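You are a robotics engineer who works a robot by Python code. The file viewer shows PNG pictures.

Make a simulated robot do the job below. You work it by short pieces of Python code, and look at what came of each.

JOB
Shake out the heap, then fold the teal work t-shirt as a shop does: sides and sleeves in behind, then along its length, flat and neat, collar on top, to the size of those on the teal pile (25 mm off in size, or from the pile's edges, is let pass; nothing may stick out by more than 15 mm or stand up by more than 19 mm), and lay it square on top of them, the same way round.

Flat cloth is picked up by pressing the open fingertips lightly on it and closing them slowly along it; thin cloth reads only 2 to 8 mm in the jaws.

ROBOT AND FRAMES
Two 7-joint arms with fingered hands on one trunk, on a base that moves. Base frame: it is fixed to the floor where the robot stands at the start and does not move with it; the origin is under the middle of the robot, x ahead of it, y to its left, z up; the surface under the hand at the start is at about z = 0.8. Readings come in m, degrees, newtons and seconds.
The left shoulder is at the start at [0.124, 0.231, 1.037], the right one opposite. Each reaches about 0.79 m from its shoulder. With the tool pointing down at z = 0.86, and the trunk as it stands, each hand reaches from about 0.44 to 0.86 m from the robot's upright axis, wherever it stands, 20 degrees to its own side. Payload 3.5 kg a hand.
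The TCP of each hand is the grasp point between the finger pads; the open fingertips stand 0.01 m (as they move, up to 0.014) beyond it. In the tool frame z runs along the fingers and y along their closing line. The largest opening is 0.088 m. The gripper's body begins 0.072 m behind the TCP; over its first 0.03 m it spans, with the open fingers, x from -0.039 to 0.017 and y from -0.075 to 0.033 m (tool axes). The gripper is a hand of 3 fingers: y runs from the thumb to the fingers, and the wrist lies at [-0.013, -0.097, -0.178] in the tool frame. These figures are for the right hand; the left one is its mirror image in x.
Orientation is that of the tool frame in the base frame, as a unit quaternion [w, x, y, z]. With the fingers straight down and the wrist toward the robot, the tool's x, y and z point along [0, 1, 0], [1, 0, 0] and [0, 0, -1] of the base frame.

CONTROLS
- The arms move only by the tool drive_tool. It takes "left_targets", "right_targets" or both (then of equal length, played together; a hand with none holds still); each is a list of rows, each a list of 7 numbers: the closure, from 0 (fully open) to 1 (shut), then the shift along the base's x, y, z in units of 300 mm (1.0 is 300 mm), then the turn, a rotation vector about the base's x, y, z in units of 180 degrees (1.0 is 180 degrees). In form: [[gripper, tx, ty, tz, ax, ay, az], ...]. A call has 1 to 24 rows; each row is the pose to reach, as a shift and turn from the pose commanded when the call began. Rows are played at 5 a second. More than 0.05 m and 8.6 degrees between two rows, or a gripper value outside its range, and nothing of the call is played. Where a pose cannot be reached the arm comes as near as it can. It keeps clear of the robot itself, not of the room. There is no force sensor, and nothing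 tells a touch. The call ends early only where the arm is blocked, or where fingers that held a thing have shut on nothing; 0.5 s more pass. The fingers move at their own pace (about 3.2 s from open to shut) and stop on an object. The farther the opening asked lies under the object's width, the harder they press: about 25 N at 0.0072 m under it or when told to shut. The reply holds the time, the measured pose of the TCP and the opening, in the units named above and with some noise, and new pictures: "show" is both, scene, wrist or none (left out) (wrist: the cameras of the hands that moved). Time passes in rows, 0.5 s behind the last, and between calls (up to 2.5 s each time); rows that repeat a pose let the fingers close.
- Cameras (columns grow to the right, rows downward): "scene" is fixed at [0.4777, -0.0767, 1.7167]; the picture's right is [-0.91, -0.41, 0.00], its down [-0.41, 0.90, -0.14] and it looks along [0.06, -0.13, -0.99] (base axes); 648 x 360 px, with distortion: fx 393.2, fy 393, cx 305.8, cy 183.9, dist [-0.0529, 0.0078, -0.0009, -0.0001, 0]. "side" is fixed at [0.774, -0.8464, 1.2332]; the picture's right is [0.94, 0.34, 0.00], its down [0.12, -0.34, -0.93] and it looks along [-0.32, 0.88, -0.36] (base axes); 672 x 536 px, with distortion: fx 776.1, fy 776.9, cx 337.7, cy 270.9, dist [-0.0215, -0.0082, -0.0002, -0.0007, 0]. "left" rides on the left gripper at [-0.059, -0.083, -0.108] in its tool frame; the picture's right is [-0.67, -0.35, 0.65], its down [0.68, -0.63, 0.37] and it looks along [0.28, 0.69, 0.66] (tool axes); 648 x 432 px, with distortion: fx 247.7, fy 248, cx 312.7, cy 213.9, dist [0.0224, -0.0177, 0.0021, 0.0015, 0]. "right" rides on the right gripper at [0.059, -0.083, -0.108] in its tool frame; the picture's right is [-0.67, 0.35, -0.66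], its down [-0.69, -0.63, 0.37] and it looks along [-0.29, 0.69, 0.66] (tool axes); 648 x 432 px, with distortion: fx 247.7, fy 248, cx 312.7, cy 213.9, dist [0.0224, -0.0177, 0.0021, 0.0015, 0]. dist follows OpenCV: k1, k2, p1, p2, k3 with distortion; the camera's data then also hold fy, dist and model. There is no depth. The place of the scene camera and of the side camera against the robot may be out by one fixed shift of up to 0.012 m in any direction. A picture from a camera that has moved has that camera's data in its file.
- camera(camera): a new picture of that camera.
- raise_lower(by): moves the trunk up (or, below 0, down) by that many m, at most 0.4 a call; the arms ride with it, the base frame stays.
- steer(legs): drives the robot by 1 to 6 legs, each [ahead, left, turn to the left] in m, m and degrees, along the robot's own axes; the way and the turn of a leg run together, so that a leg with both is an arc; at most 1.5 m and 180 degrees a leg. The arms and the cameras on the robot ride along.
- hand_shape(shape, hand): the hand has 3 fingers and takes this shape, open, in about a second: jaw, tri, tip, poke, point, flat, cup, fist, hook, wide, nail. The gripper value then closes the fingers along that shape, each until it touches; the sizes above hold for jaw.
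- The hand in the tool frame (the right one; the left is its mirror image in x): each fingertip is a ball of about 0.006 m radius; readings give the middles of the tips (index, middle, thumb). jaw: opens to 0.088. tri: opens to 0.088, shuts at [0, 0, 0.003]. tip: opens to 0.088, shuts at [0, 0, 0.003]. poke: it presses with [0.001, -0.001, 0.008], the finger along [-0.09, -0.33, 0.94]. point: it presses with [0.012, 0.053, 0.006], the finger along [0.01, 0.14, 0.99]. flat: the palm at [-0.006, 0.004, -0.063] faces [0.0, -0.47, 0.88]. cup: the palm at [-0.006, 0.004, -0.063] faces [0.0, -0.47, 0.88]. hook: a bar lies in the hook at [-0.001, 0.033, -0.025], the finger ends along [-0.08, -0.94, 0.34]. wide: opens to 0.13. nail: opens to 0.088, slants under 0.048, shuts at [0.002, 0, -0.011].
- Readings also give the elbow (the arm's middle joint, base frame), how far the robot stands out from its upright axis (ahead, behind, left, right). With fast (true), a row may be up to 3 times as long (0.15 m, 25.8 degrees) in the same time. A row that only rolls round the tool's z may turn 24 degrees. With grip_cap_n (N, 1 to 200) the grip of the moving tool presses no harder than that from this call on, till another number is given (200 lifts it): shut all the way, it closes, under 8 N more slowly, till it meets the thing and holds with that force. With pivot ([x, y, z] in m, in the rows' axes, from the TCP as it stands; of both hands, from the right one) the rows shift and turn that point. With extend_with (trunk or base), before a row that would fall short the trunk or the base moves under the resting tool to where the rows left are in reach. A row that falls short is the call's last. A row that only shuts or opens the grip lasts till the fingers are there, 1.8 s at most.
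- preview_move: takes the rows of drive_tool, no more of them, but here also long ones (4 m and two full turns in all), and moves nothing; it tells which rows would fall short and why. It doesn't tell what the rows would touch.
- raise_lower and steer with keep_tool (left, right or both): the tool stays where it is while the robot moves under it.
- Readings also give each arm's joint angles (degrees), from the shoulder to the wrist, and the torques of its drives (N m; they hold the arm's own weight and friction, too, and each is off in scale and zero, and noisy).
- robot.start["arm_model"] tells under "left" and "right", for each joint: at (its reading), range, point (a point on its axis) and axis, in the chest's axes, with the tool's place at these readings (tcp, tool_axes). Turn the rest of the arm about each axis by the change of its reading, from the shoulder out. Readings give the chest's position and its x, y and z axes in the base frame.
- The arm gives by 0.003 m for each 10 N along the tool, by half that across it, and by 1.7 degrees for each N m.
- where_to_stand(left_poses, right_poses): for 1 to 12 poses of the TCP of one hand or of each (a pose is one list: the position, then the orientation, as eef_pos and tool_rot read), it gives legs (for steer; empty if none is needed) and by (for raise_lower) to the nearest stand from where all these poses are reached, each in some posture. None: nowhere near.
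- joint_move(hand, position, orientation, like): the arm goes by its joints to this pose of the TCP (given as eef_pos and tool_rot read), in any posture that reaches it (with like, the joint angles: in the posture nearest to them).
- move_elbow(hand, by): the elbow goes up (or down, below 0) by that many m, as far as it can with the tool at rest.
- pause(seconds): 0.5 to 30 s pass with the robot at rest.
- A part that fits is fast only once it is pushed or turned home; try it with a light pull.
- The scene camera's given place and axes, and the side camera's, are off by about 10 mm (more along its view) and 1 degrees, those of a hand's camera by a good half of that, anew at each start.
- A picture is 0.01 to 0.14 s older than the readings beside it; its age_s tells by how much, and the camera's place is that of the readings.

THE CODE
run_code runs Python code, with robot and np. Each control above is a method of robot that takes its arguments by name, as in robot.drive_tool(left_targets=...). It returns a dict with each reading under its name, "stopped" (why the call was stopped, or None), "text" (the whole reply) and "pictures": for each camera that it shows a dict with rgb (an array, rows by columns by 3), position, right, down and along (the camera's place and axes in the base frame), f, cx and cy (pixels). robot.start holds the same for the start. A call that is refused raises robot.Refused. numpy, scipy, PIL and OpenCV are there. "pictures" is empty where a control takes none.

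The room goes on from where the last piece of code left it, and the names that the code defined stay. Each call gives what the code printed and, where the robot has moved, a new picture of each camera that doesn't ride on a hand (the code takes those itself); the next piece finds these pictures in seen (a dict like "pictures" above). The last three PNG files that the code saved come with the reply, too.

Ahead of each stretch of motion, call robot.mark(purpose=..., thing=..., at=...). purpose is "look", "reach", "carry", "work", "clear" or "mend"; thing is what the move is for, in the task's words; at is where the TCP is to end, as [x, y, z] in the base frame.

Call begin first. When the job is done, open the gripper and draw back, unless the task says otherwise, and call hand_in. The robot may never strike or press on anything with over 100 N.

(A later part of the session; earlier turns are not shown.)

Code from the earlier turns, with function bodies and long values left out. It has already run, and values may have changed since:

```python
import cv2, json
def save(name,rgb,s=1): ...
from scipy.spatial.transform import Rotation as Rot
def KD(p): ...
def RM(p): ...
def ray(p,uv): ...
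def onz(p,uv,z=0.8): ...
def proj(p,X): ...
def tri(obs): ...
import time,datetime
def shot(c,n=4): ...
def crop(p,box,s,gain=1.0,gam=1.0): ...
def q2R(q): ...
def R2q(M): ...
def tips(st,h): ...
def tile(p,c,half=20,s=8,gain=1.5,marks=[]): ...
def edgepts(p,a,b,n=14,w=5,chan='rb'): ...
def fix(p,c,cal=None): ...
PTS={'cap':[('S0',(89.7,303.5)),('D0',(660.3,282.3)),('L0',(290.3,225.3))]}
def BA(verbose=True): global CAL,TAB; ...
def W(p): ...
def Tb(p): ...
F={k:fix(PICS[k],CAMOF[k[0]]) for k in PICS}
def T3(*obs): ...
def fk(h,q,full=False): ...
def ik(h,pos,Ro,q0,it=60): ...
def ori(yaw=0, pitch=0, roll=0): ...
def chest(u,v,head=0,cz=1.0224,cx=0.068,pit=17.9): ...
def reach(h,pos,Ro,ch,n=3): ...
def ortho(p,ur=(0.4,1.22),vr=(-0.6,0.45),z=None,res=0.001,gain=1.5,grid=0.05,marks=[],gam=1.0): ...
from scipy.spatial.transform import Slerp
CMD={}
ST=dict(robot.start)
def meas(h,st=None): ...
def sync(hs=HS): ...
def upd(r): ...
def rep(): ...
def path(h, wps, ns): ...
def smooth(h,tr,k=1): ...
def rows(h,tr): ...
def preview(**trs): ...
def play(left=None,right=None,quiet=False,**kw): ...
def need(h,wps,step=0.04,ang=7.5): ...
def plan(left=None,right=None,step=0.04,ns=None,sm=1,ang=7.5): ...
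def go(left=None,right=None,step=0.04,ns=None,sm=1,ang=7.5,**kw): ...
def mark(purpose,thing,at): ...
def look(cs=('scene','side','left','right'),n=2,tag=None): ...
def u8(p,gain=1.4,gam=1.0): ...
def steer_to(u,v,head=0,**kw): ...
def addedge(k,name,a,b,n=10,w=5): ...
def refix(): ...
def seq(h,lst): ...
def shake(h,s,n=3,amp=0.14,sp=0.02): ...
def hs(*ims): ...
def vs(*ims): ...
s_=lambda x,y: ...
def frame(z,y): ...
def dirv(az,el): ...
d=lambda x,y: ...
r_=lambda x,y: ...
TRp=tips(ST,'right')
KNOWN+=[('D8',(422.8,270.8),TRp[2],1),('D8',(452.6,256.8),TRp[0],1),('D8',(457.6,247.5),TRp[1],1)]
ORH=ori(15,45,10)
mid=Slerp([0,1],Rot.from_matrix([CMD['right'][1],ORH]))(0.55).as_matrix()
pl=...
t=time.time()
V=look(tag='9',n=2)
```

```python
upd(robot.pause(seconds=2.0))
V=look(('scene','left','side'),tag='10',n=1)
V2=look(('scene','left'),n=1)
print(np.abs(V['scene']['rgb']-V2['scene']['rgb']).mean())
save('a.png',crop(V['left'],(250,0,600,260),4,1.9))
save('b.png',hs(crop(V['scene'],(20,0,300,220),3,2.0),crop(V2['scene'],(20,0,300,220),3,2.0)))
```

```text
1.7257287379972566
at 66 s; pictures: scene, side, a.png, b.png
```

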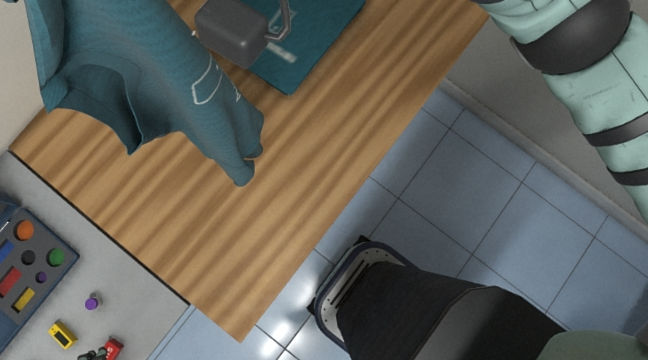

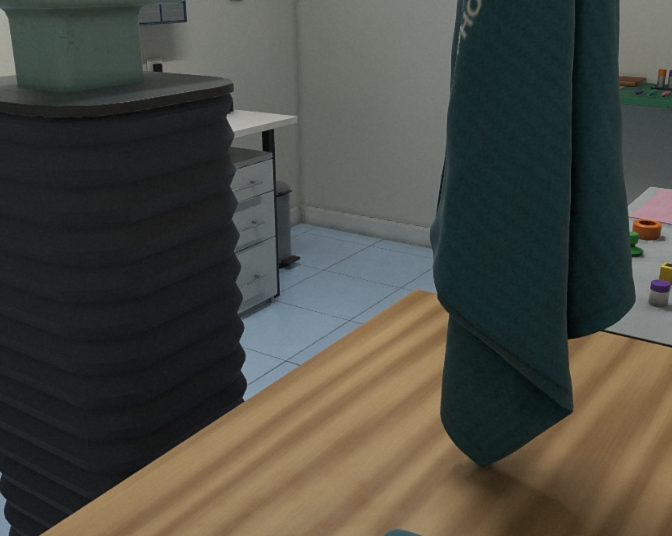

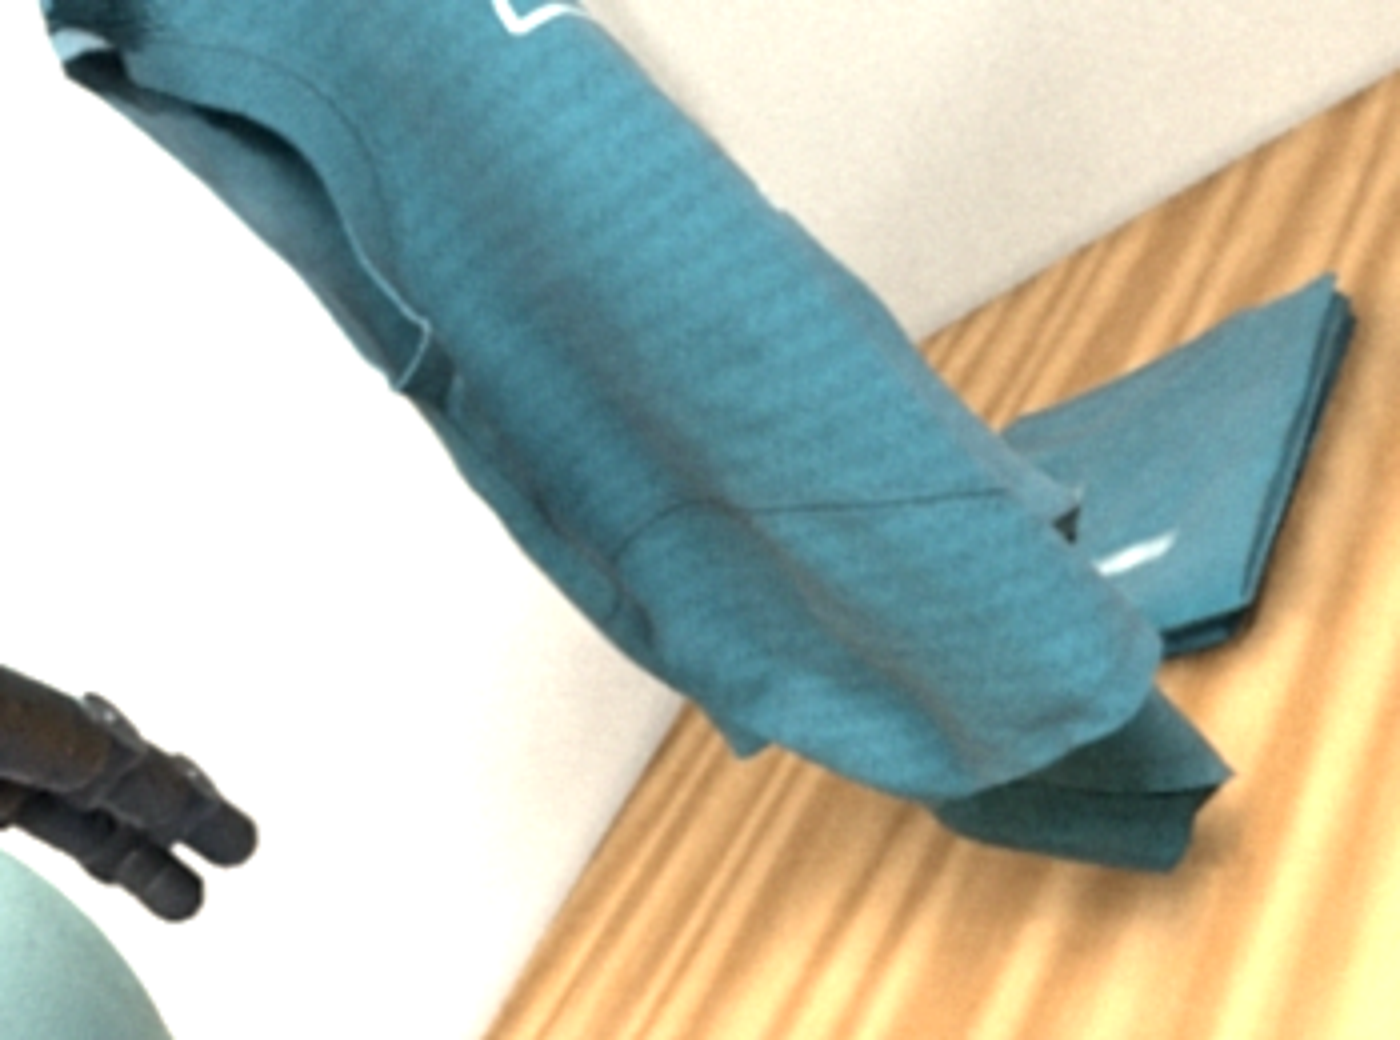

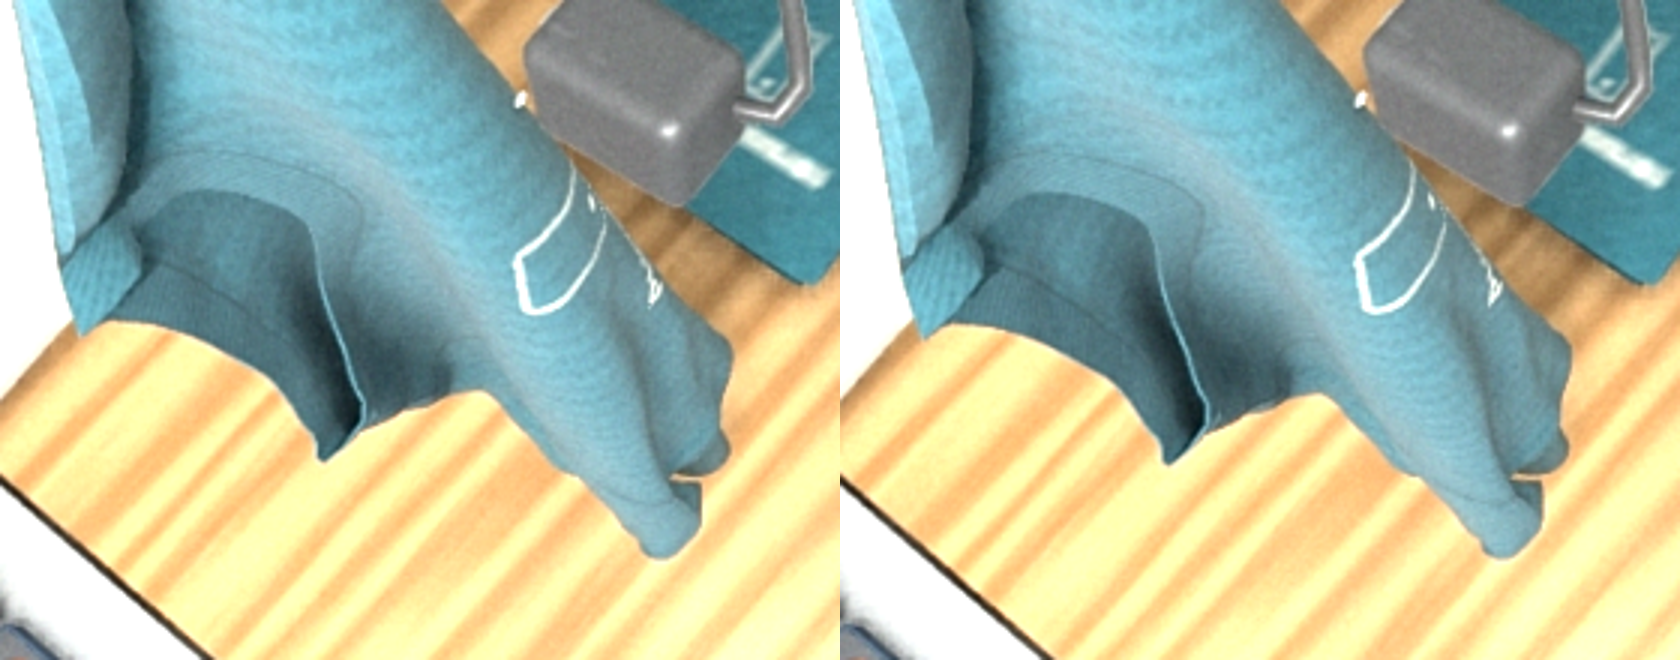

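```python
l_=lambda x,y:('L10',(250+x/4-.375,y/4-.375));s_=lambda x,y:('S10',(20+x/3-.33,y/3-.33))
print('collar end',T3(l_(397,388),s_(322,461)),T3(l_(428,323),s_(362,410)))
print('collar top',T3(l_(67,75),s_(80,335)))
print('icon',T3(l_(518,30),s_(530,312)))
print('sleeve low',T3(l_(950,798),s_(660,557)),T3(l_(1150,680),s_(660,557)),T3(l_(1150,680),s_(715,468)))
def epi(kfrom,uv,kto,ds):
    d=ray(F[kfrom],[uv])[0];X=F[kfrom]['position']+np.outer(ds,d);return proj(F[kto],X),Tb(X)
a=crop(F['S10'],(100,60,300,220),7,2.4)
for q,col in(((615,580),(255,0,0)),((665,665),(255,255,0)),((690,500),(0,255,0)),((750,735),(255,0,255)),((540,510),(0,0,255))):
    ds=np.arange(0.36,0.54,0.02);uv,X=epi(*l_(*q),'S10',ds)
    for (x,y),dd in zip(uv,ds):
        c=(int((x-100+.5)*7),int((y-60+.5)*7));cv2.circle(a,c,3,col,-1);cv2.putText(a,'%.2f'%dd,c,0,0.4,col,1)
    print(q,X[[0,3,6]])
save('a.png',a)
```

```text
collar end (array([0.713 , 0.0938, 1.2429]), [[-0.2, 0.1], [0.2, -0.0]]) (array([0.7104, 0.0667, 1.2495]), [[-0.4, 0.2], [0.5, -0.0]])
collar top (array([0.7217, 0.0943, 1.39  ]), [[0.2, -0.1], [-0.3, 0.0]])
icon (array([ 0.6659, -0.0023,  1.289 ]), [[0.7, -0.5], [-0.8, -0.1]])
sleeve low (array([0.6586, 0.0523, 0.9757]), [[20.6, -7.9], [-14.6, -1.2]]) (array([0.6265, 0.0346, 0.9891]), [[-5.8, 1.7], [3.2, 0.9]]) (array([ 0.656 , -0.0318,  0.9363]), [[2.6, -0.9], [-1.7, -0.5]])
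(615, 580) [[0.6719 0.1211 1.1505]
 [0.7135 0.0815 1.1332]
 [0.7551 0.0418 1.116 ]]
(665, 665) [[0.6689 0.1332 1.1205]
 [0.71   0.0956 1.0983]
 [0.7511 0.0579 1.0761]]
(690, 500) [[0.65   0.0989 1.1535]
 [0.688  0.0556 1.1368]
 [0.726  0.0122 1.1201]]
(750, 735) [[0.6558 0.1401 1.0891]
 [0.6948 0.1037 1.0617]
 [0.7337 0.0672 1.0342]]
(540, 510) [[0.679  0.1168 1.1832]
 [0.7218 0.0765 1.1714]
 [0.7647 0.0361 1.1596]]
at 66 s; pictures: a.png
```

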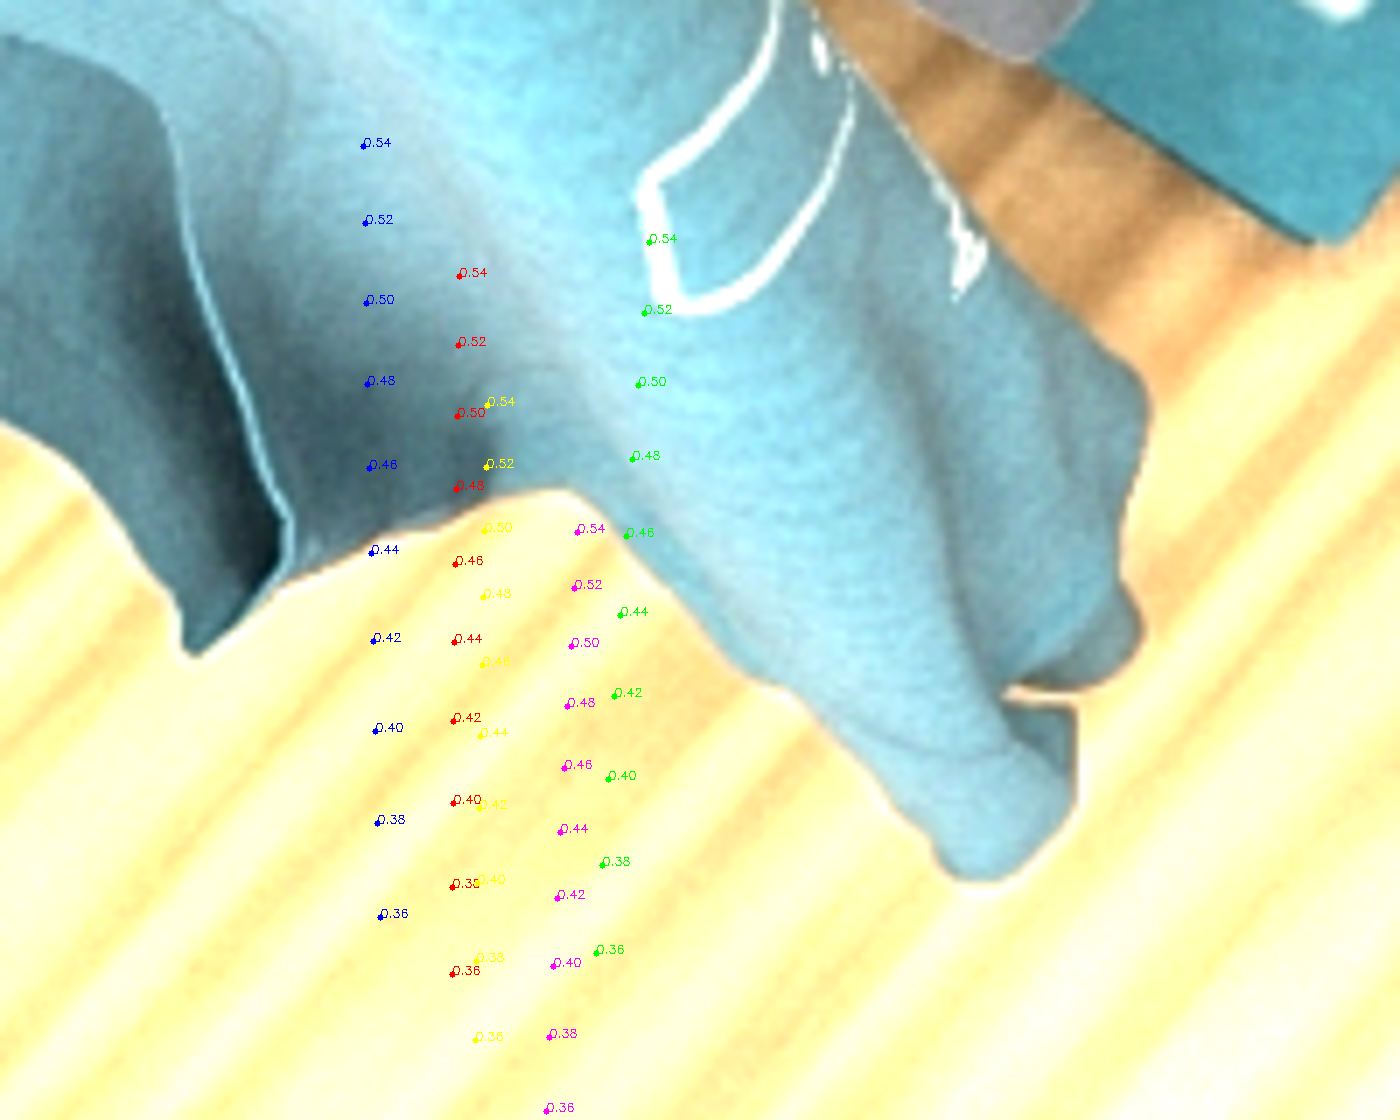

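```python
mark('reach','other shoulder of the teal work t-shirt',[0.67,0.2,1.1])
ORH2=Rot.from_euler('z',70,degrees=True).as_matrix()@CMD['right'][1]
OLG=frame(dirv(-90,-12),dirv(0,0))
pl=plan(left=[([0.675,0.20,1.10],OLG,0.4)],right=[([0.72,0.0,1.545],ORH2,1)],ang=6)
preview(**pl)
```

```text
right hand would fall short: row 10, 11, 12, 13, 14 (row 10: the arm is stretched; short by 0.002 m and 3.0 degrees; no clear posture reaches the last pose from here; it does with the base 0.2 m ahead and 0.0 to the left; with extend_with the robot looks for a place from which the rows are in reach)
left fingertips at the last pose, as now bent (base frame): [[0.74, 0.019, 1.106], [0.741, 0.023, 1.092], [0.66, 0.041, 1.101]]
right fingertips at the last pose, as now bent (base frame): [[0.693, -0.164, 1.548], [0.708, -0.168, 1.547], [0.696, -0.175, 1.539]]
at 66 s; pictures: scene, side
```

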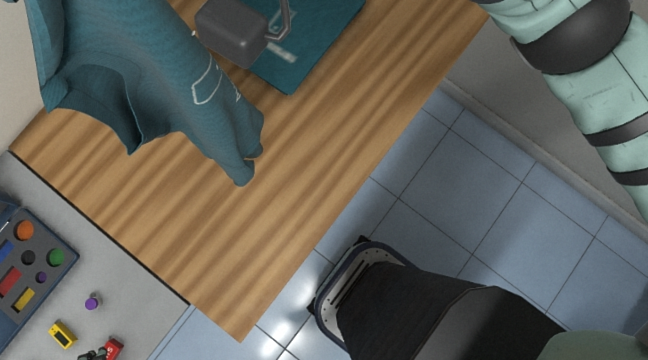

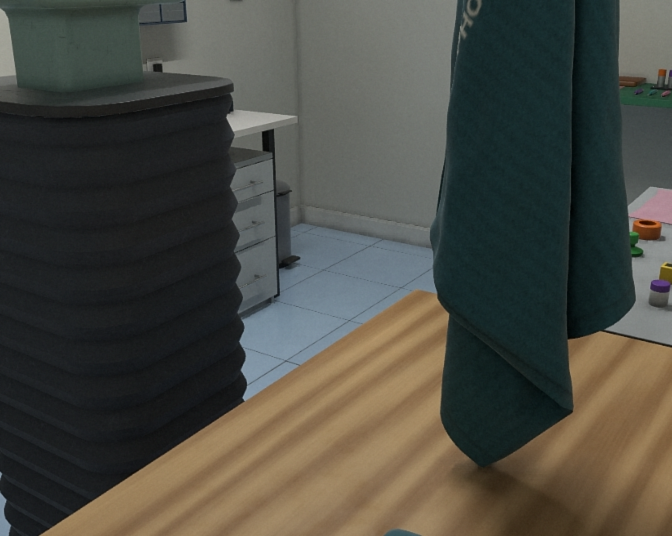

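```python
mark('reach','other shoulder of the teal work t-shirt',[0.60,0.19,1.1])
pl=plan(left=[([0.60,0.19,1.10],OLG,0.4)],right=[([0.63,-0.02,1.545],ORH2,1)],ang=6)
r=preview(**pl)
if 'every row' in r['text']:
    play(**pl)
    upd(robot.pause(seconds=1.0))
    V=look(('scene','left','side'),tag='11',n=1)
    save('a.png',crop(V['left'],(250,0,648,432),2.8,1.9))
    save('b.png',crop(V['scene'],(60,0,420,300),3.5,2.0))
```

```text
every row is in reach
left fingertips at the last pose, as now bent (base frame): [[0.665, 0.027, 1.106], [0.666, 0.031, 1.092], [0.585, 0.049, 1.101]]
right fingertips at the last pose, as now bent (base frame): [[0.601, -0.162, 1.548], [0.615, -0.166, 1.547], [0.604, -0.173, 1.539]]
t 69.9 stopped None base [0.0846 0.0664] 0.2 chest [0.058  0.0646 1.3578] 0.3 [-0.431, 0.023]
left [0.5989 0.1904 1.1023] err mm [-1.1  0.4  2.3] deg 0.2 open 0.0539 q [23.4, 40.3, -30.1, 87.6, 123.2, -30.7, 18.8] elb [0.24 0.48 1.15]
right [ 0.6286 -0.0201  1.546 ] err mm [-1.4 -0.1  1. ] deg 0.2 open 0.0 q [95.4, 30.7, -7.7, 30.6, 151.2, -115.3, -8.5] elb [ 0.41 -0.22  1.45]
at 71 s; pictures: scene, side, a.png, b.png
```

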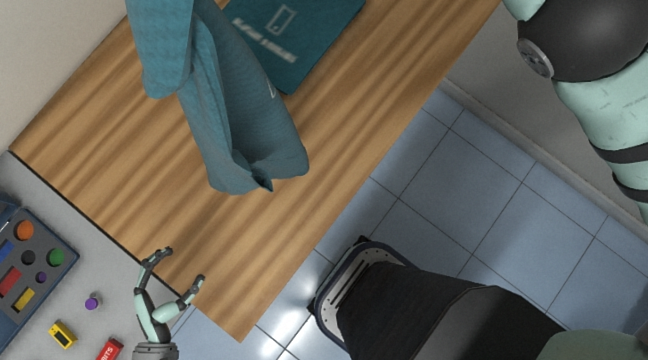

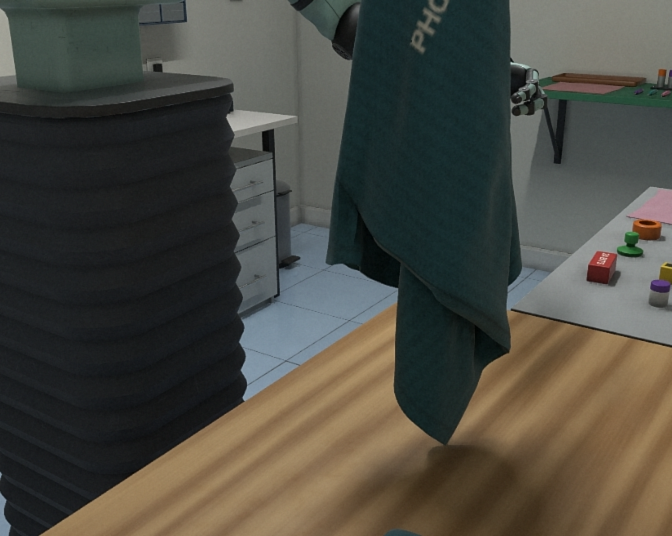

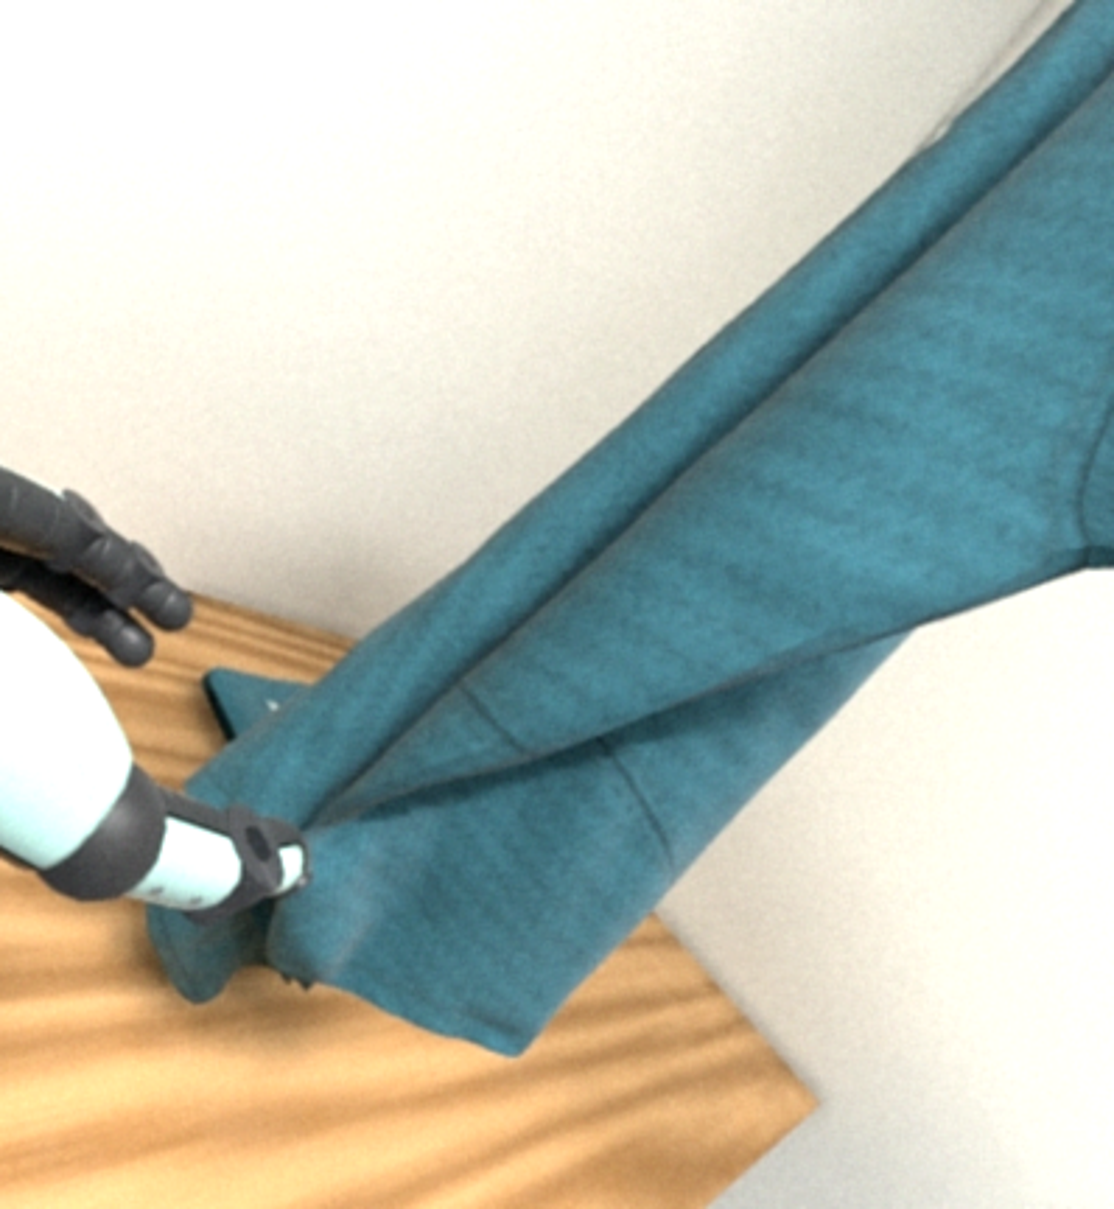

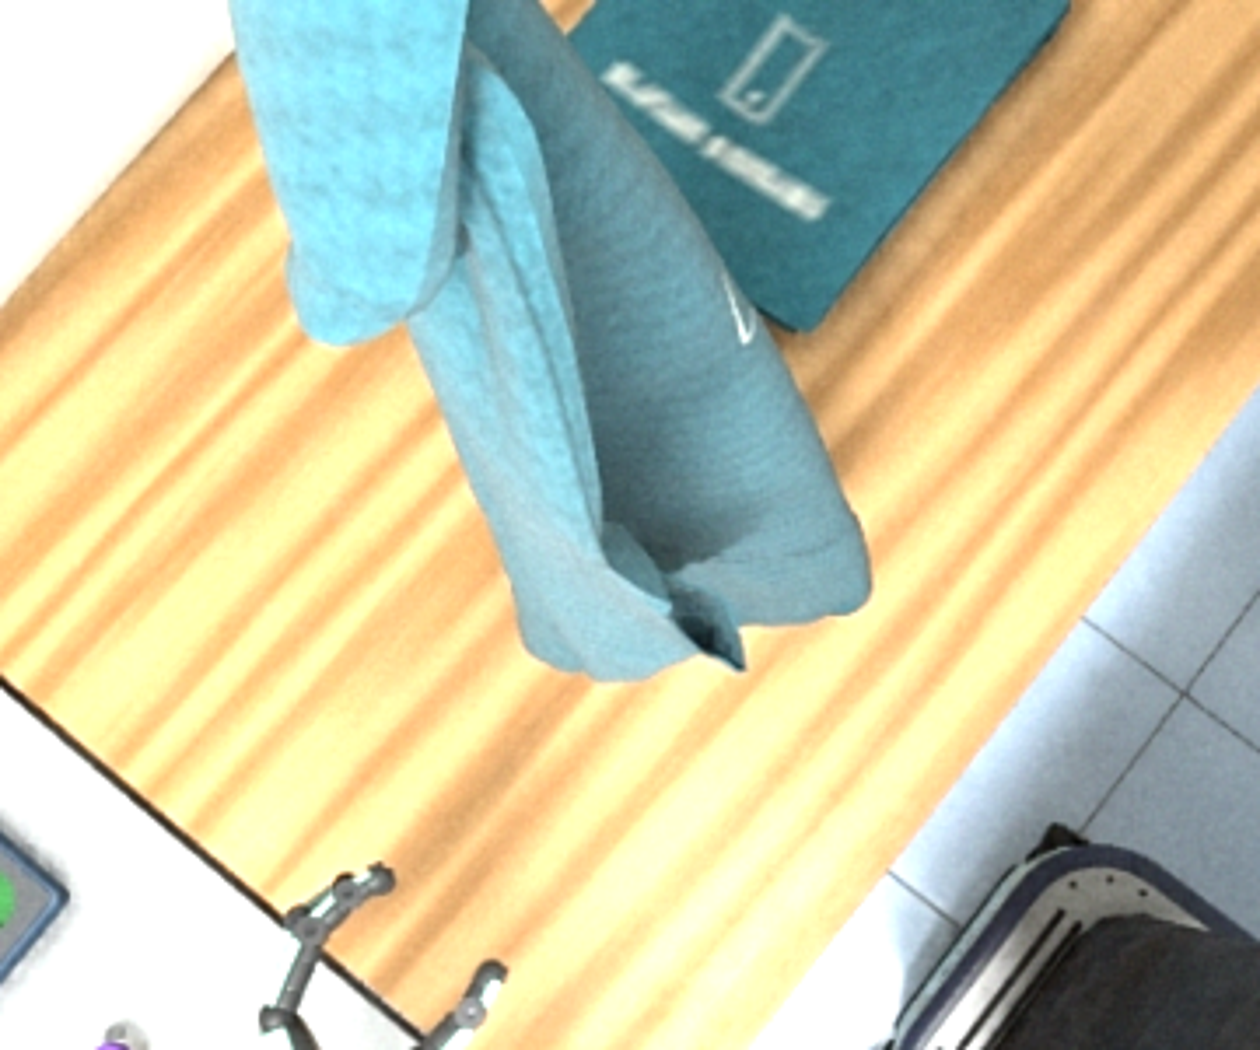

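```python
V=look(('scene','left','side'),tag='12',n=1)
l_=lambda x,y:('L12',(250+x/2.8-.32,y/2.8-.32));s_=lambda x,y:('S12',(60+x/3.5-.36,y/3.5-.36))
print('collar seam',T3(l_(1090,560),s_(700,652)))
print('cuff nose',T3(l_(515,1053),s_(860,605),('D12',(327,263))))
a=crop(F['S12'],(180,110,330,220),8,2.2)
for q,col in(((530,750),(255,0,0)),((430,785),(255,255,0)),((310,835),(0,255,0)),((465,682),(255,0,255)),((800,655),(0,0,255))):
    ds=np.arange(0.22,0.42,0.02);uv,X=epi(*l_(*q),'S12',ds)
    for (x,y),dd in zip(uv,ds):
        c=(int((x-180+.5)*8),int((y-110+.5)*8));cv2.circle(a,c,3,col,-1);cv2.putText(a,'%.2f'%dd,c,0,0.4,col,1)
    print(q,X[[2,4,6]].tolist())
save('a.png',a)
save('b.png',crop(V['left'],(250,0,648,432),2.8,1.9))
```

```text
collar seam (array([0.5585, 0.0242, 1.2315]), [[-1.4, -1.1], [0.7, 0.3]])
cuff nose (array([ 0.5523, -0.0605,  0.9755]), [[0.1, 1.6], [0.2, -0.7], [1.3, -0.7]])
(530, 750) [[0.6021702403742718, 0.050948678330554276, 1.1081082400315696], [0.6157063916538325, 0.01489800022067326, 1.0972859844277414], [0.6292425429333933, -0.021152677889207806, 1.0864637288239134]]
(430, 785) [[0.610124821559371, 0.06515863480941975, 1.078738172599763], [0.6248847545597161, 0.03129410385013341, 1.0633974450833492], [0.6396446875600613, -0.002570427109153002, 1.0480567175669353]]
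(310, 835) [[0.6160139221112448, 0.08890037857848675, 1.0418266997834982], [0.6316798705811091, 0.058688423583672274, 1.0208072841415052], [0.6473458190509732, 0.02847646858885769, 0.9997878684995123]]
(465, 682) [[0.6285363693163493, 0.06182572982514848, 1.1106822025890721], [0.6461288481254602, 0.027448444252897337, 1.1002559412248596], [0.6637213269345714, -0.006928841319353854, 1.0898296798606473]]
(800, 655) [[0.5794462709739147, 0.033605248894843794, 1.177117572487997], [0.5894864269611126, -0.005113649128223425, 1.1769121372620805], [0.5995265829483106, -0.04383254715129078, 1.1767067020361643]]
at 71 s; pictures: a.png, b.png
```

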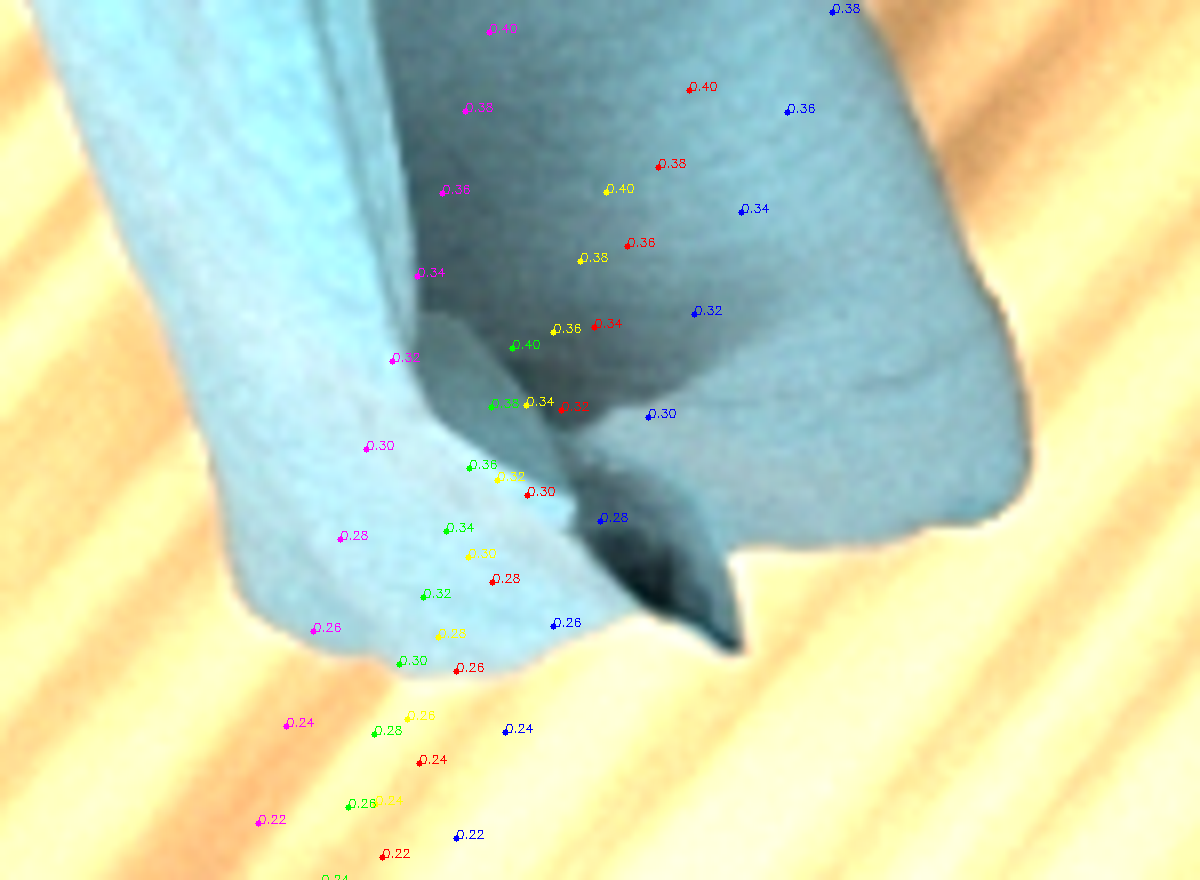

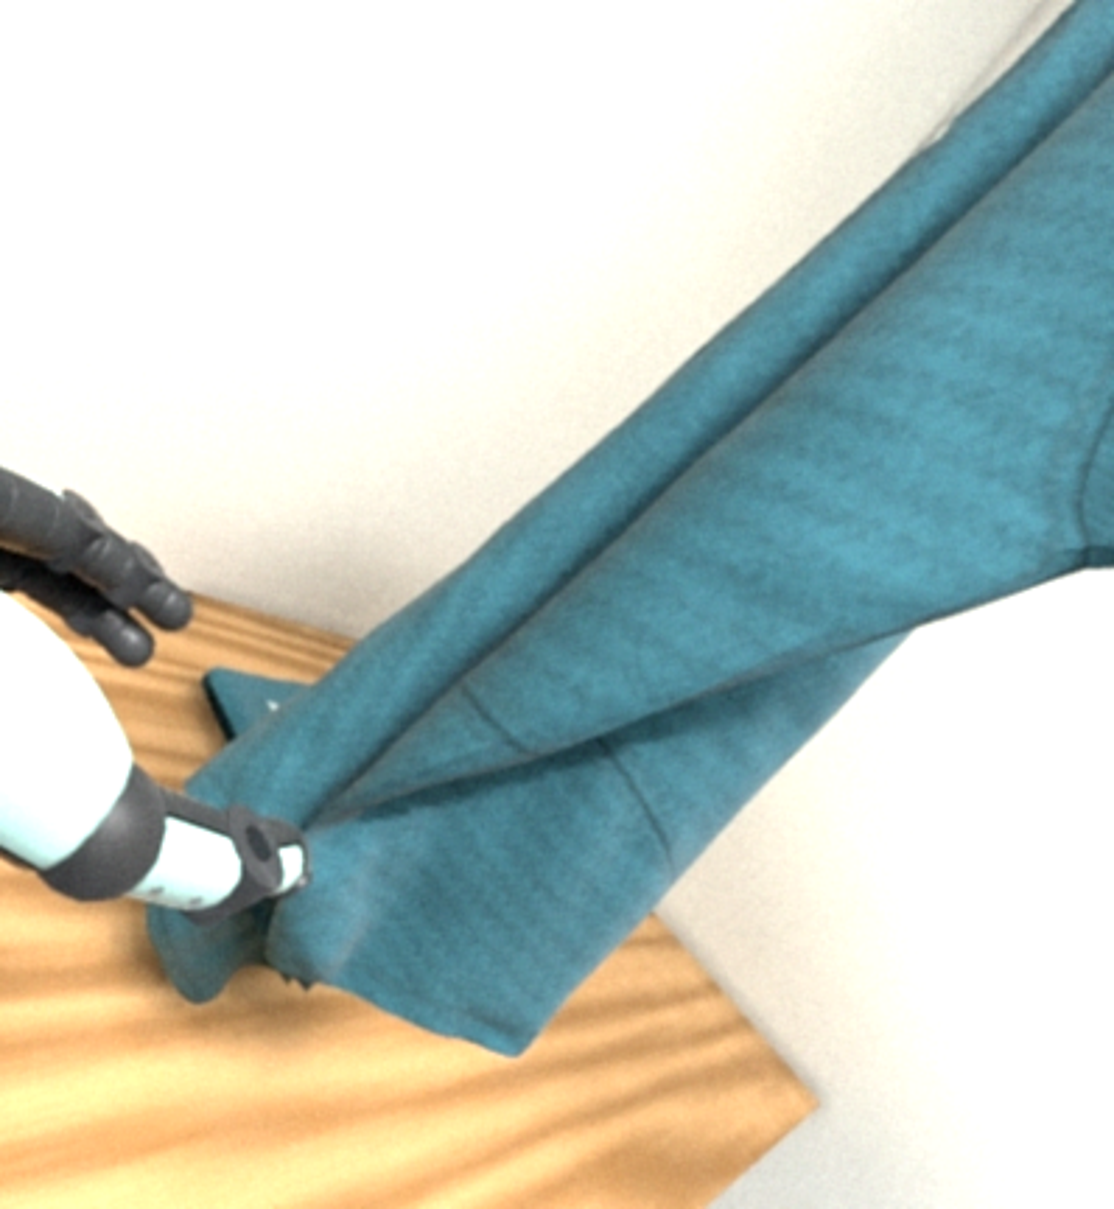

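```python
OLG=frame(dirv(-22,0),dirv(68,0))
G=np.array([0.621,0.043,1.105])
mark('reach','other shoulder of the teal work t-shirt',G)
pl=plan(left=[([0.555,0.13,1.10],frame(dirv(-45,-4),dirv(45,0)),0.5),(G-0.06*OLG[:,2],OLG,0.55)],ang=7)
r=preview(**pl)
if 'every row' in r['text']:
    play(**pl)
    V=look(('scene','left','side'),tag='13',n=1)
    save('a.png',crop(V['left'],(200,0,648,432),2.6,1.9))
    save('b.png',crop(V['scene'],(160,100,380,300),5,2.0))
```

```text
every row is in reach
left fingertips at the last pose, as now bent (base frame): [[0.585, -0.047, 1.112], [0.585, -0.046, 1.098], [0.546, -0.099, 1.107]]
t 73.8 stopped None base [0.0846 0.0664] 0.2 chest [0.0577 0.0628 1.3576] 0.3 [-0.431, 0.023]
left [0.5637 0.0645 1.1075] err mm [-1.7 -1.   2.5] deg 0.3 open 0.0394 q [26.4, 6.9, -60.9, 91.3, 85.6, 100.9, -37.3] elb [0.24 0.3  1.09]
right [ 0.6287 -0.0222  1.5458] err mm [-1.3 -2.2  0.8] deg 0.3 open 0.0 q [95.6, 30.6, -7.7, 30.3, 151.2, -115.4, -8.6] elb [ 0.4  -0.21  1.45]
at 74 s; pictures: scene, side, a.png, b.png
```

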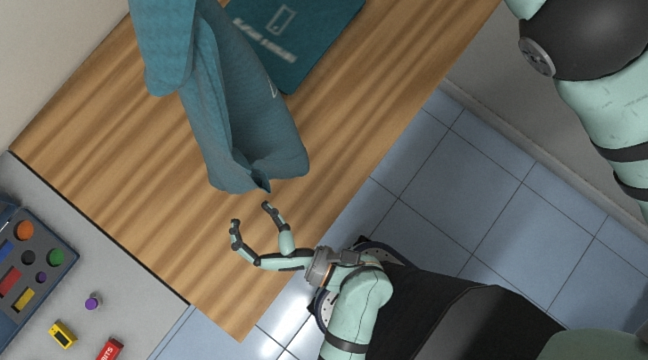

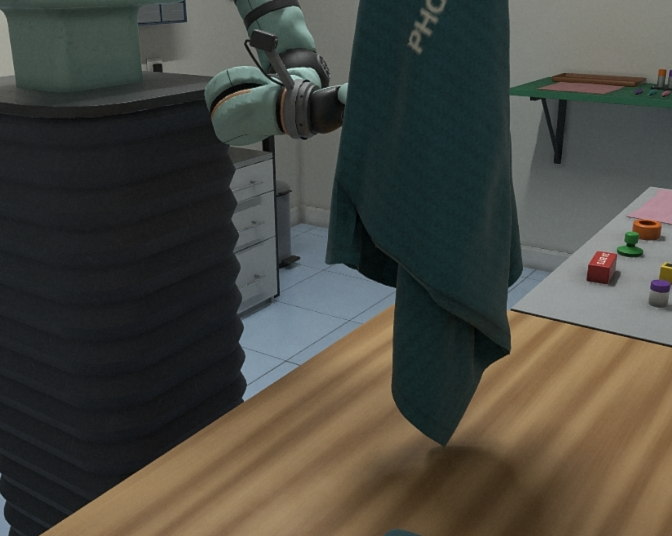

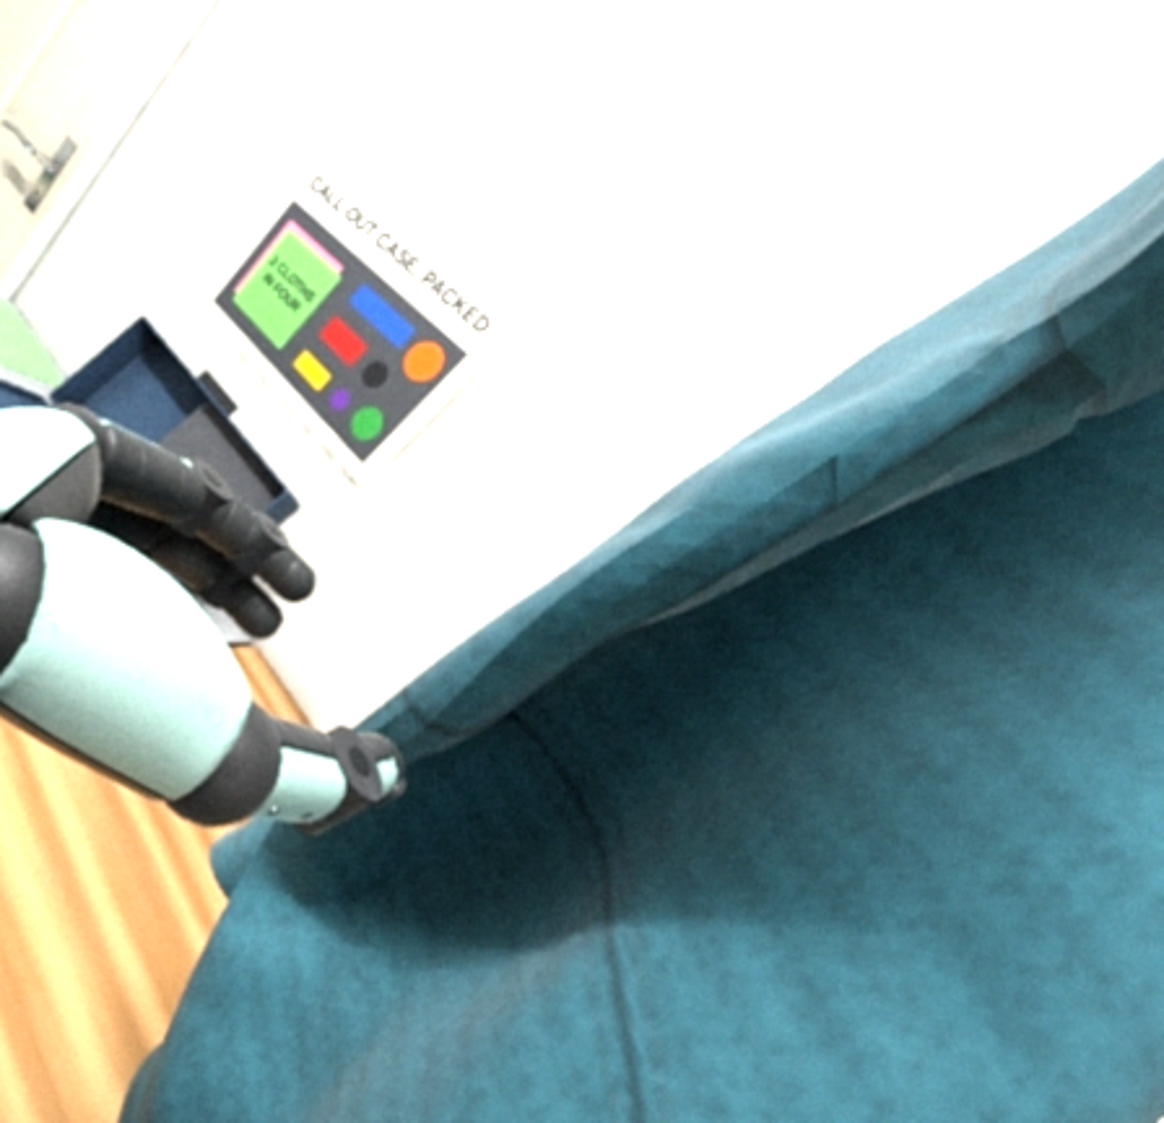

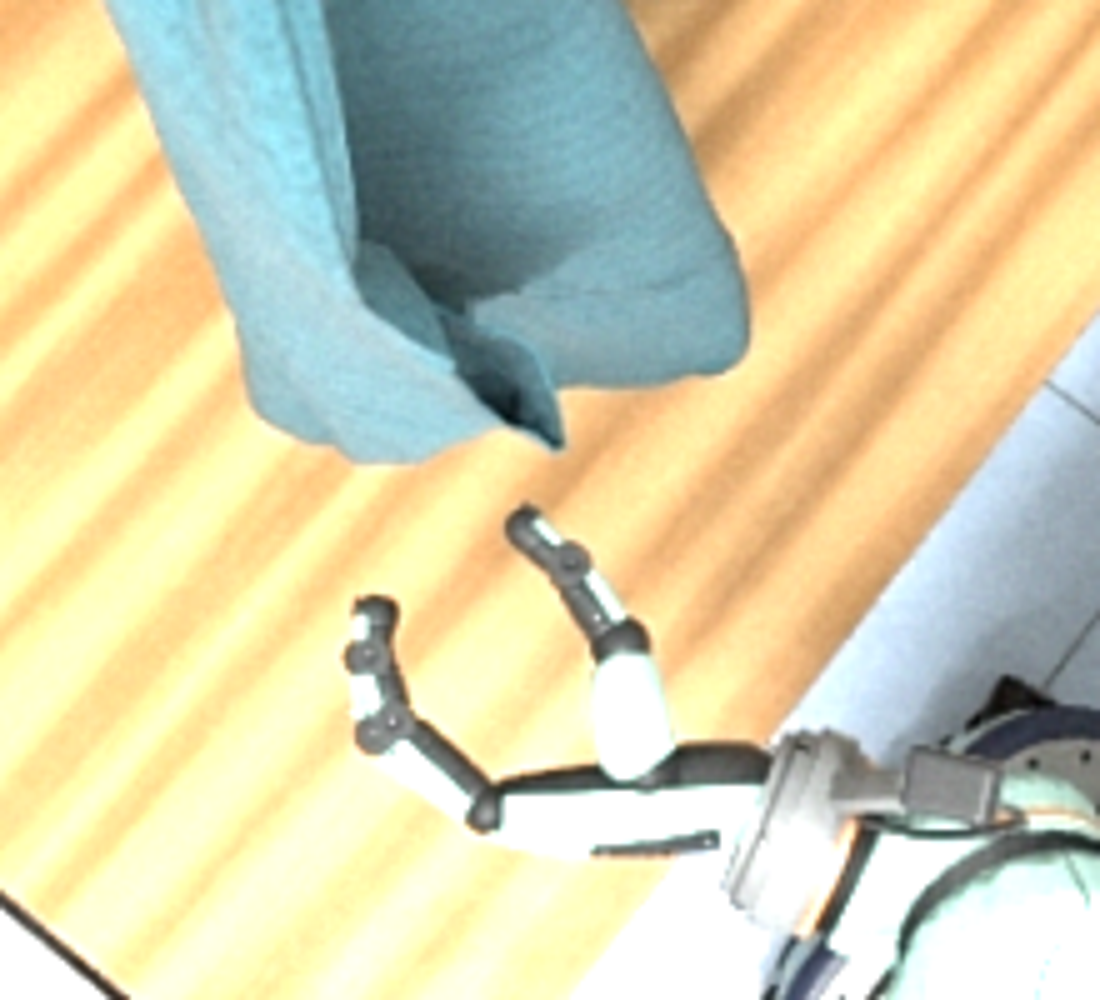

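```python
m_=lambda x,y:('L13',(200+x/2.6-.31,y/2.6-.31))
for q in[(438,732),(415,712),(408,692)]: print(q,T3(l_(530,750),m_(*q)))
print(T3(l_(465,682),m_(408,692)))
print('collar',T3(l_(1088,550),m_(1065,350)))
print('front seam',T3(l_(600,738),m_(608,870)),T3(l_(600,738),m_(610,930)),T3(l_(600,738),m_(580,795)))
save('a.png',crop(V['left'],(330,200,480,320),8,2.6))
print(Tb(tips(ST,'left')))
```

```text
(438, 732) (array([0.6059, 0.0413, 1.1059]), [[0.4, -0.6], [-0.9, 0.5]])
(415, 712) (array([0.6029, 0.0485, 1.1067]), [[-0.4, 0.6], [0.8, -0.5]])
(408, 692) (array([0.6012, 0.0534, 1.1087]), [[-0.1, 0.1], [0.2, -0.1]])
(array([0.6299, 0.0569, 1.1045]), [[-2.5, 4.2], [5.0, -3.0]])
collar (array([0.5602, 0.0229, 1.232 ]), [[-2.9, 0.9], [3.6, -3.5]])
front seam (array([ 0.6103, -0.0065,  1.1153]), [[0.9, -1.1], [-2.2, 1.1]]) (array([ 0.6133, -0.0176,  1.1092]), [[-1.2, 1.6], [3.1, -1.7]]) (array([0.6051, 0.0103, 1.1212]), [[2.4, -2.8], [-5.2, 2.7]])
[[0.576  0.0872 1.1132]
 [0.5764 0.0871 1.0973]
 [0.5567 0.0388 1.1075]]
at 74 s; pictures: a.png
```

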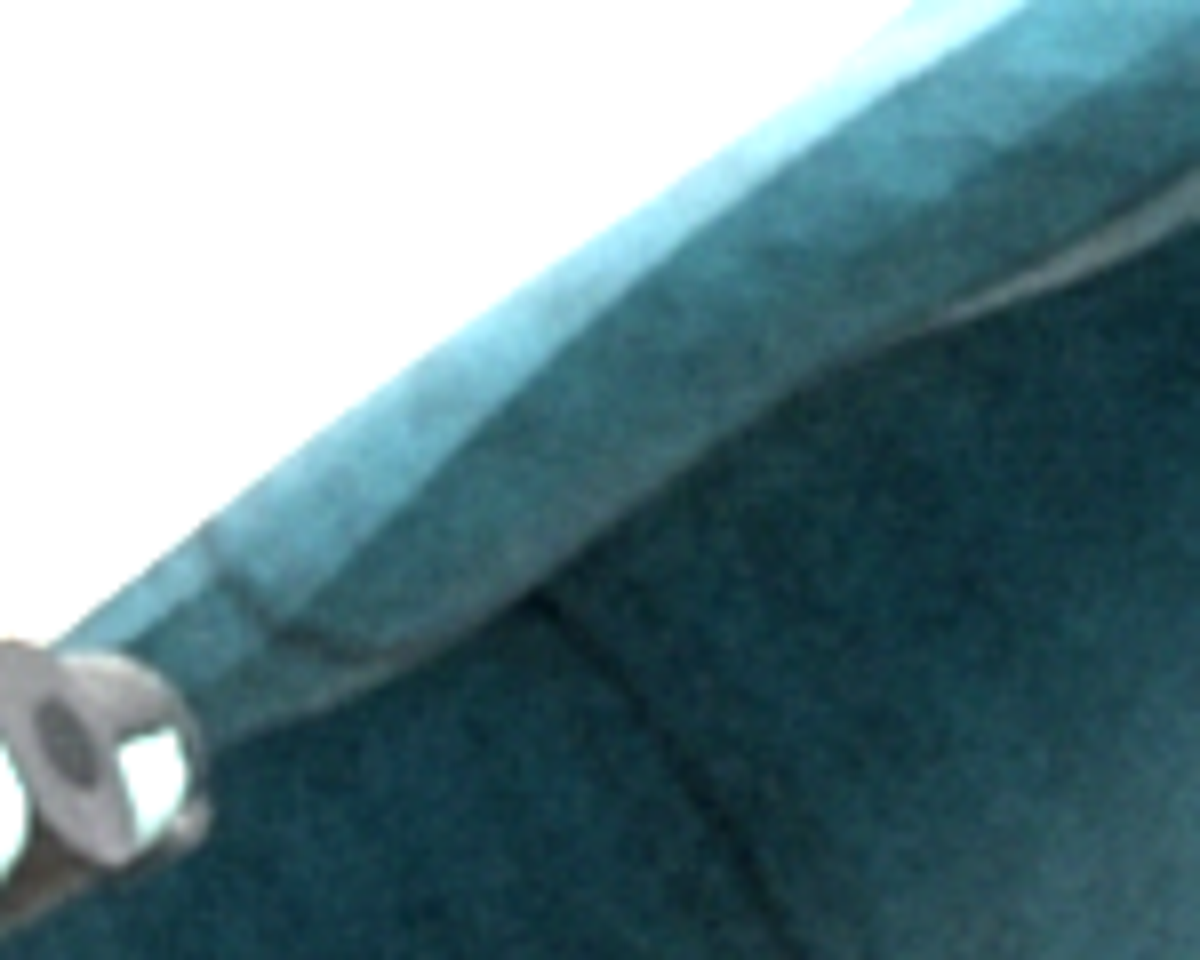

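```python
G=np.array([0.625,0.046,1.101])
mark('reach','other shoulder of the teal work t-shirt',G)
go(left=[([0.595,0.053,1.103],None,0.55),(G,None,0.55),(None,None,1)],ns=[2,2,2],sm=0)
V=look(('scene','left'),n=1)
print(ST['left_fingertips'])
save('a.png',hs(crop(V['left'],(200,100,560,432),2.4,2.2),crop(V['scene'],(160,100,360,260),4,2.0)))
```

```text
t 79.3 stopped None base [0.0846 0.0664] 0.2 chest [0.0579 0.063  1.3576] 0.3 [-0.431, 0.023]
left [0.6238 0.0458 1.1023] err mm [-1.2 -0.2  1.3] deg 0.3 open 0.0 q [35.3, 2.4, -58.5, 75.3, 92.5, 94.6, -28.3] elb [0.28 0.27 1.12]
right [ 0.6288 -0.0219  1.546 ] err mm [-1.2 -1.9  1. ] deg 0.3 open 0.0 q [95.5, 30.6, -7.7, 30.4, 151.2, -115.3, -8.6] elb [ 0.4  -0.21  1.45]
[[-0.0053, 0.0033, 0.0035], [0.0099, 0.001, 0.0032], [0.001, -0.0056, 0.0029]]
at 80 s; pictures: scene, side, a.png
```

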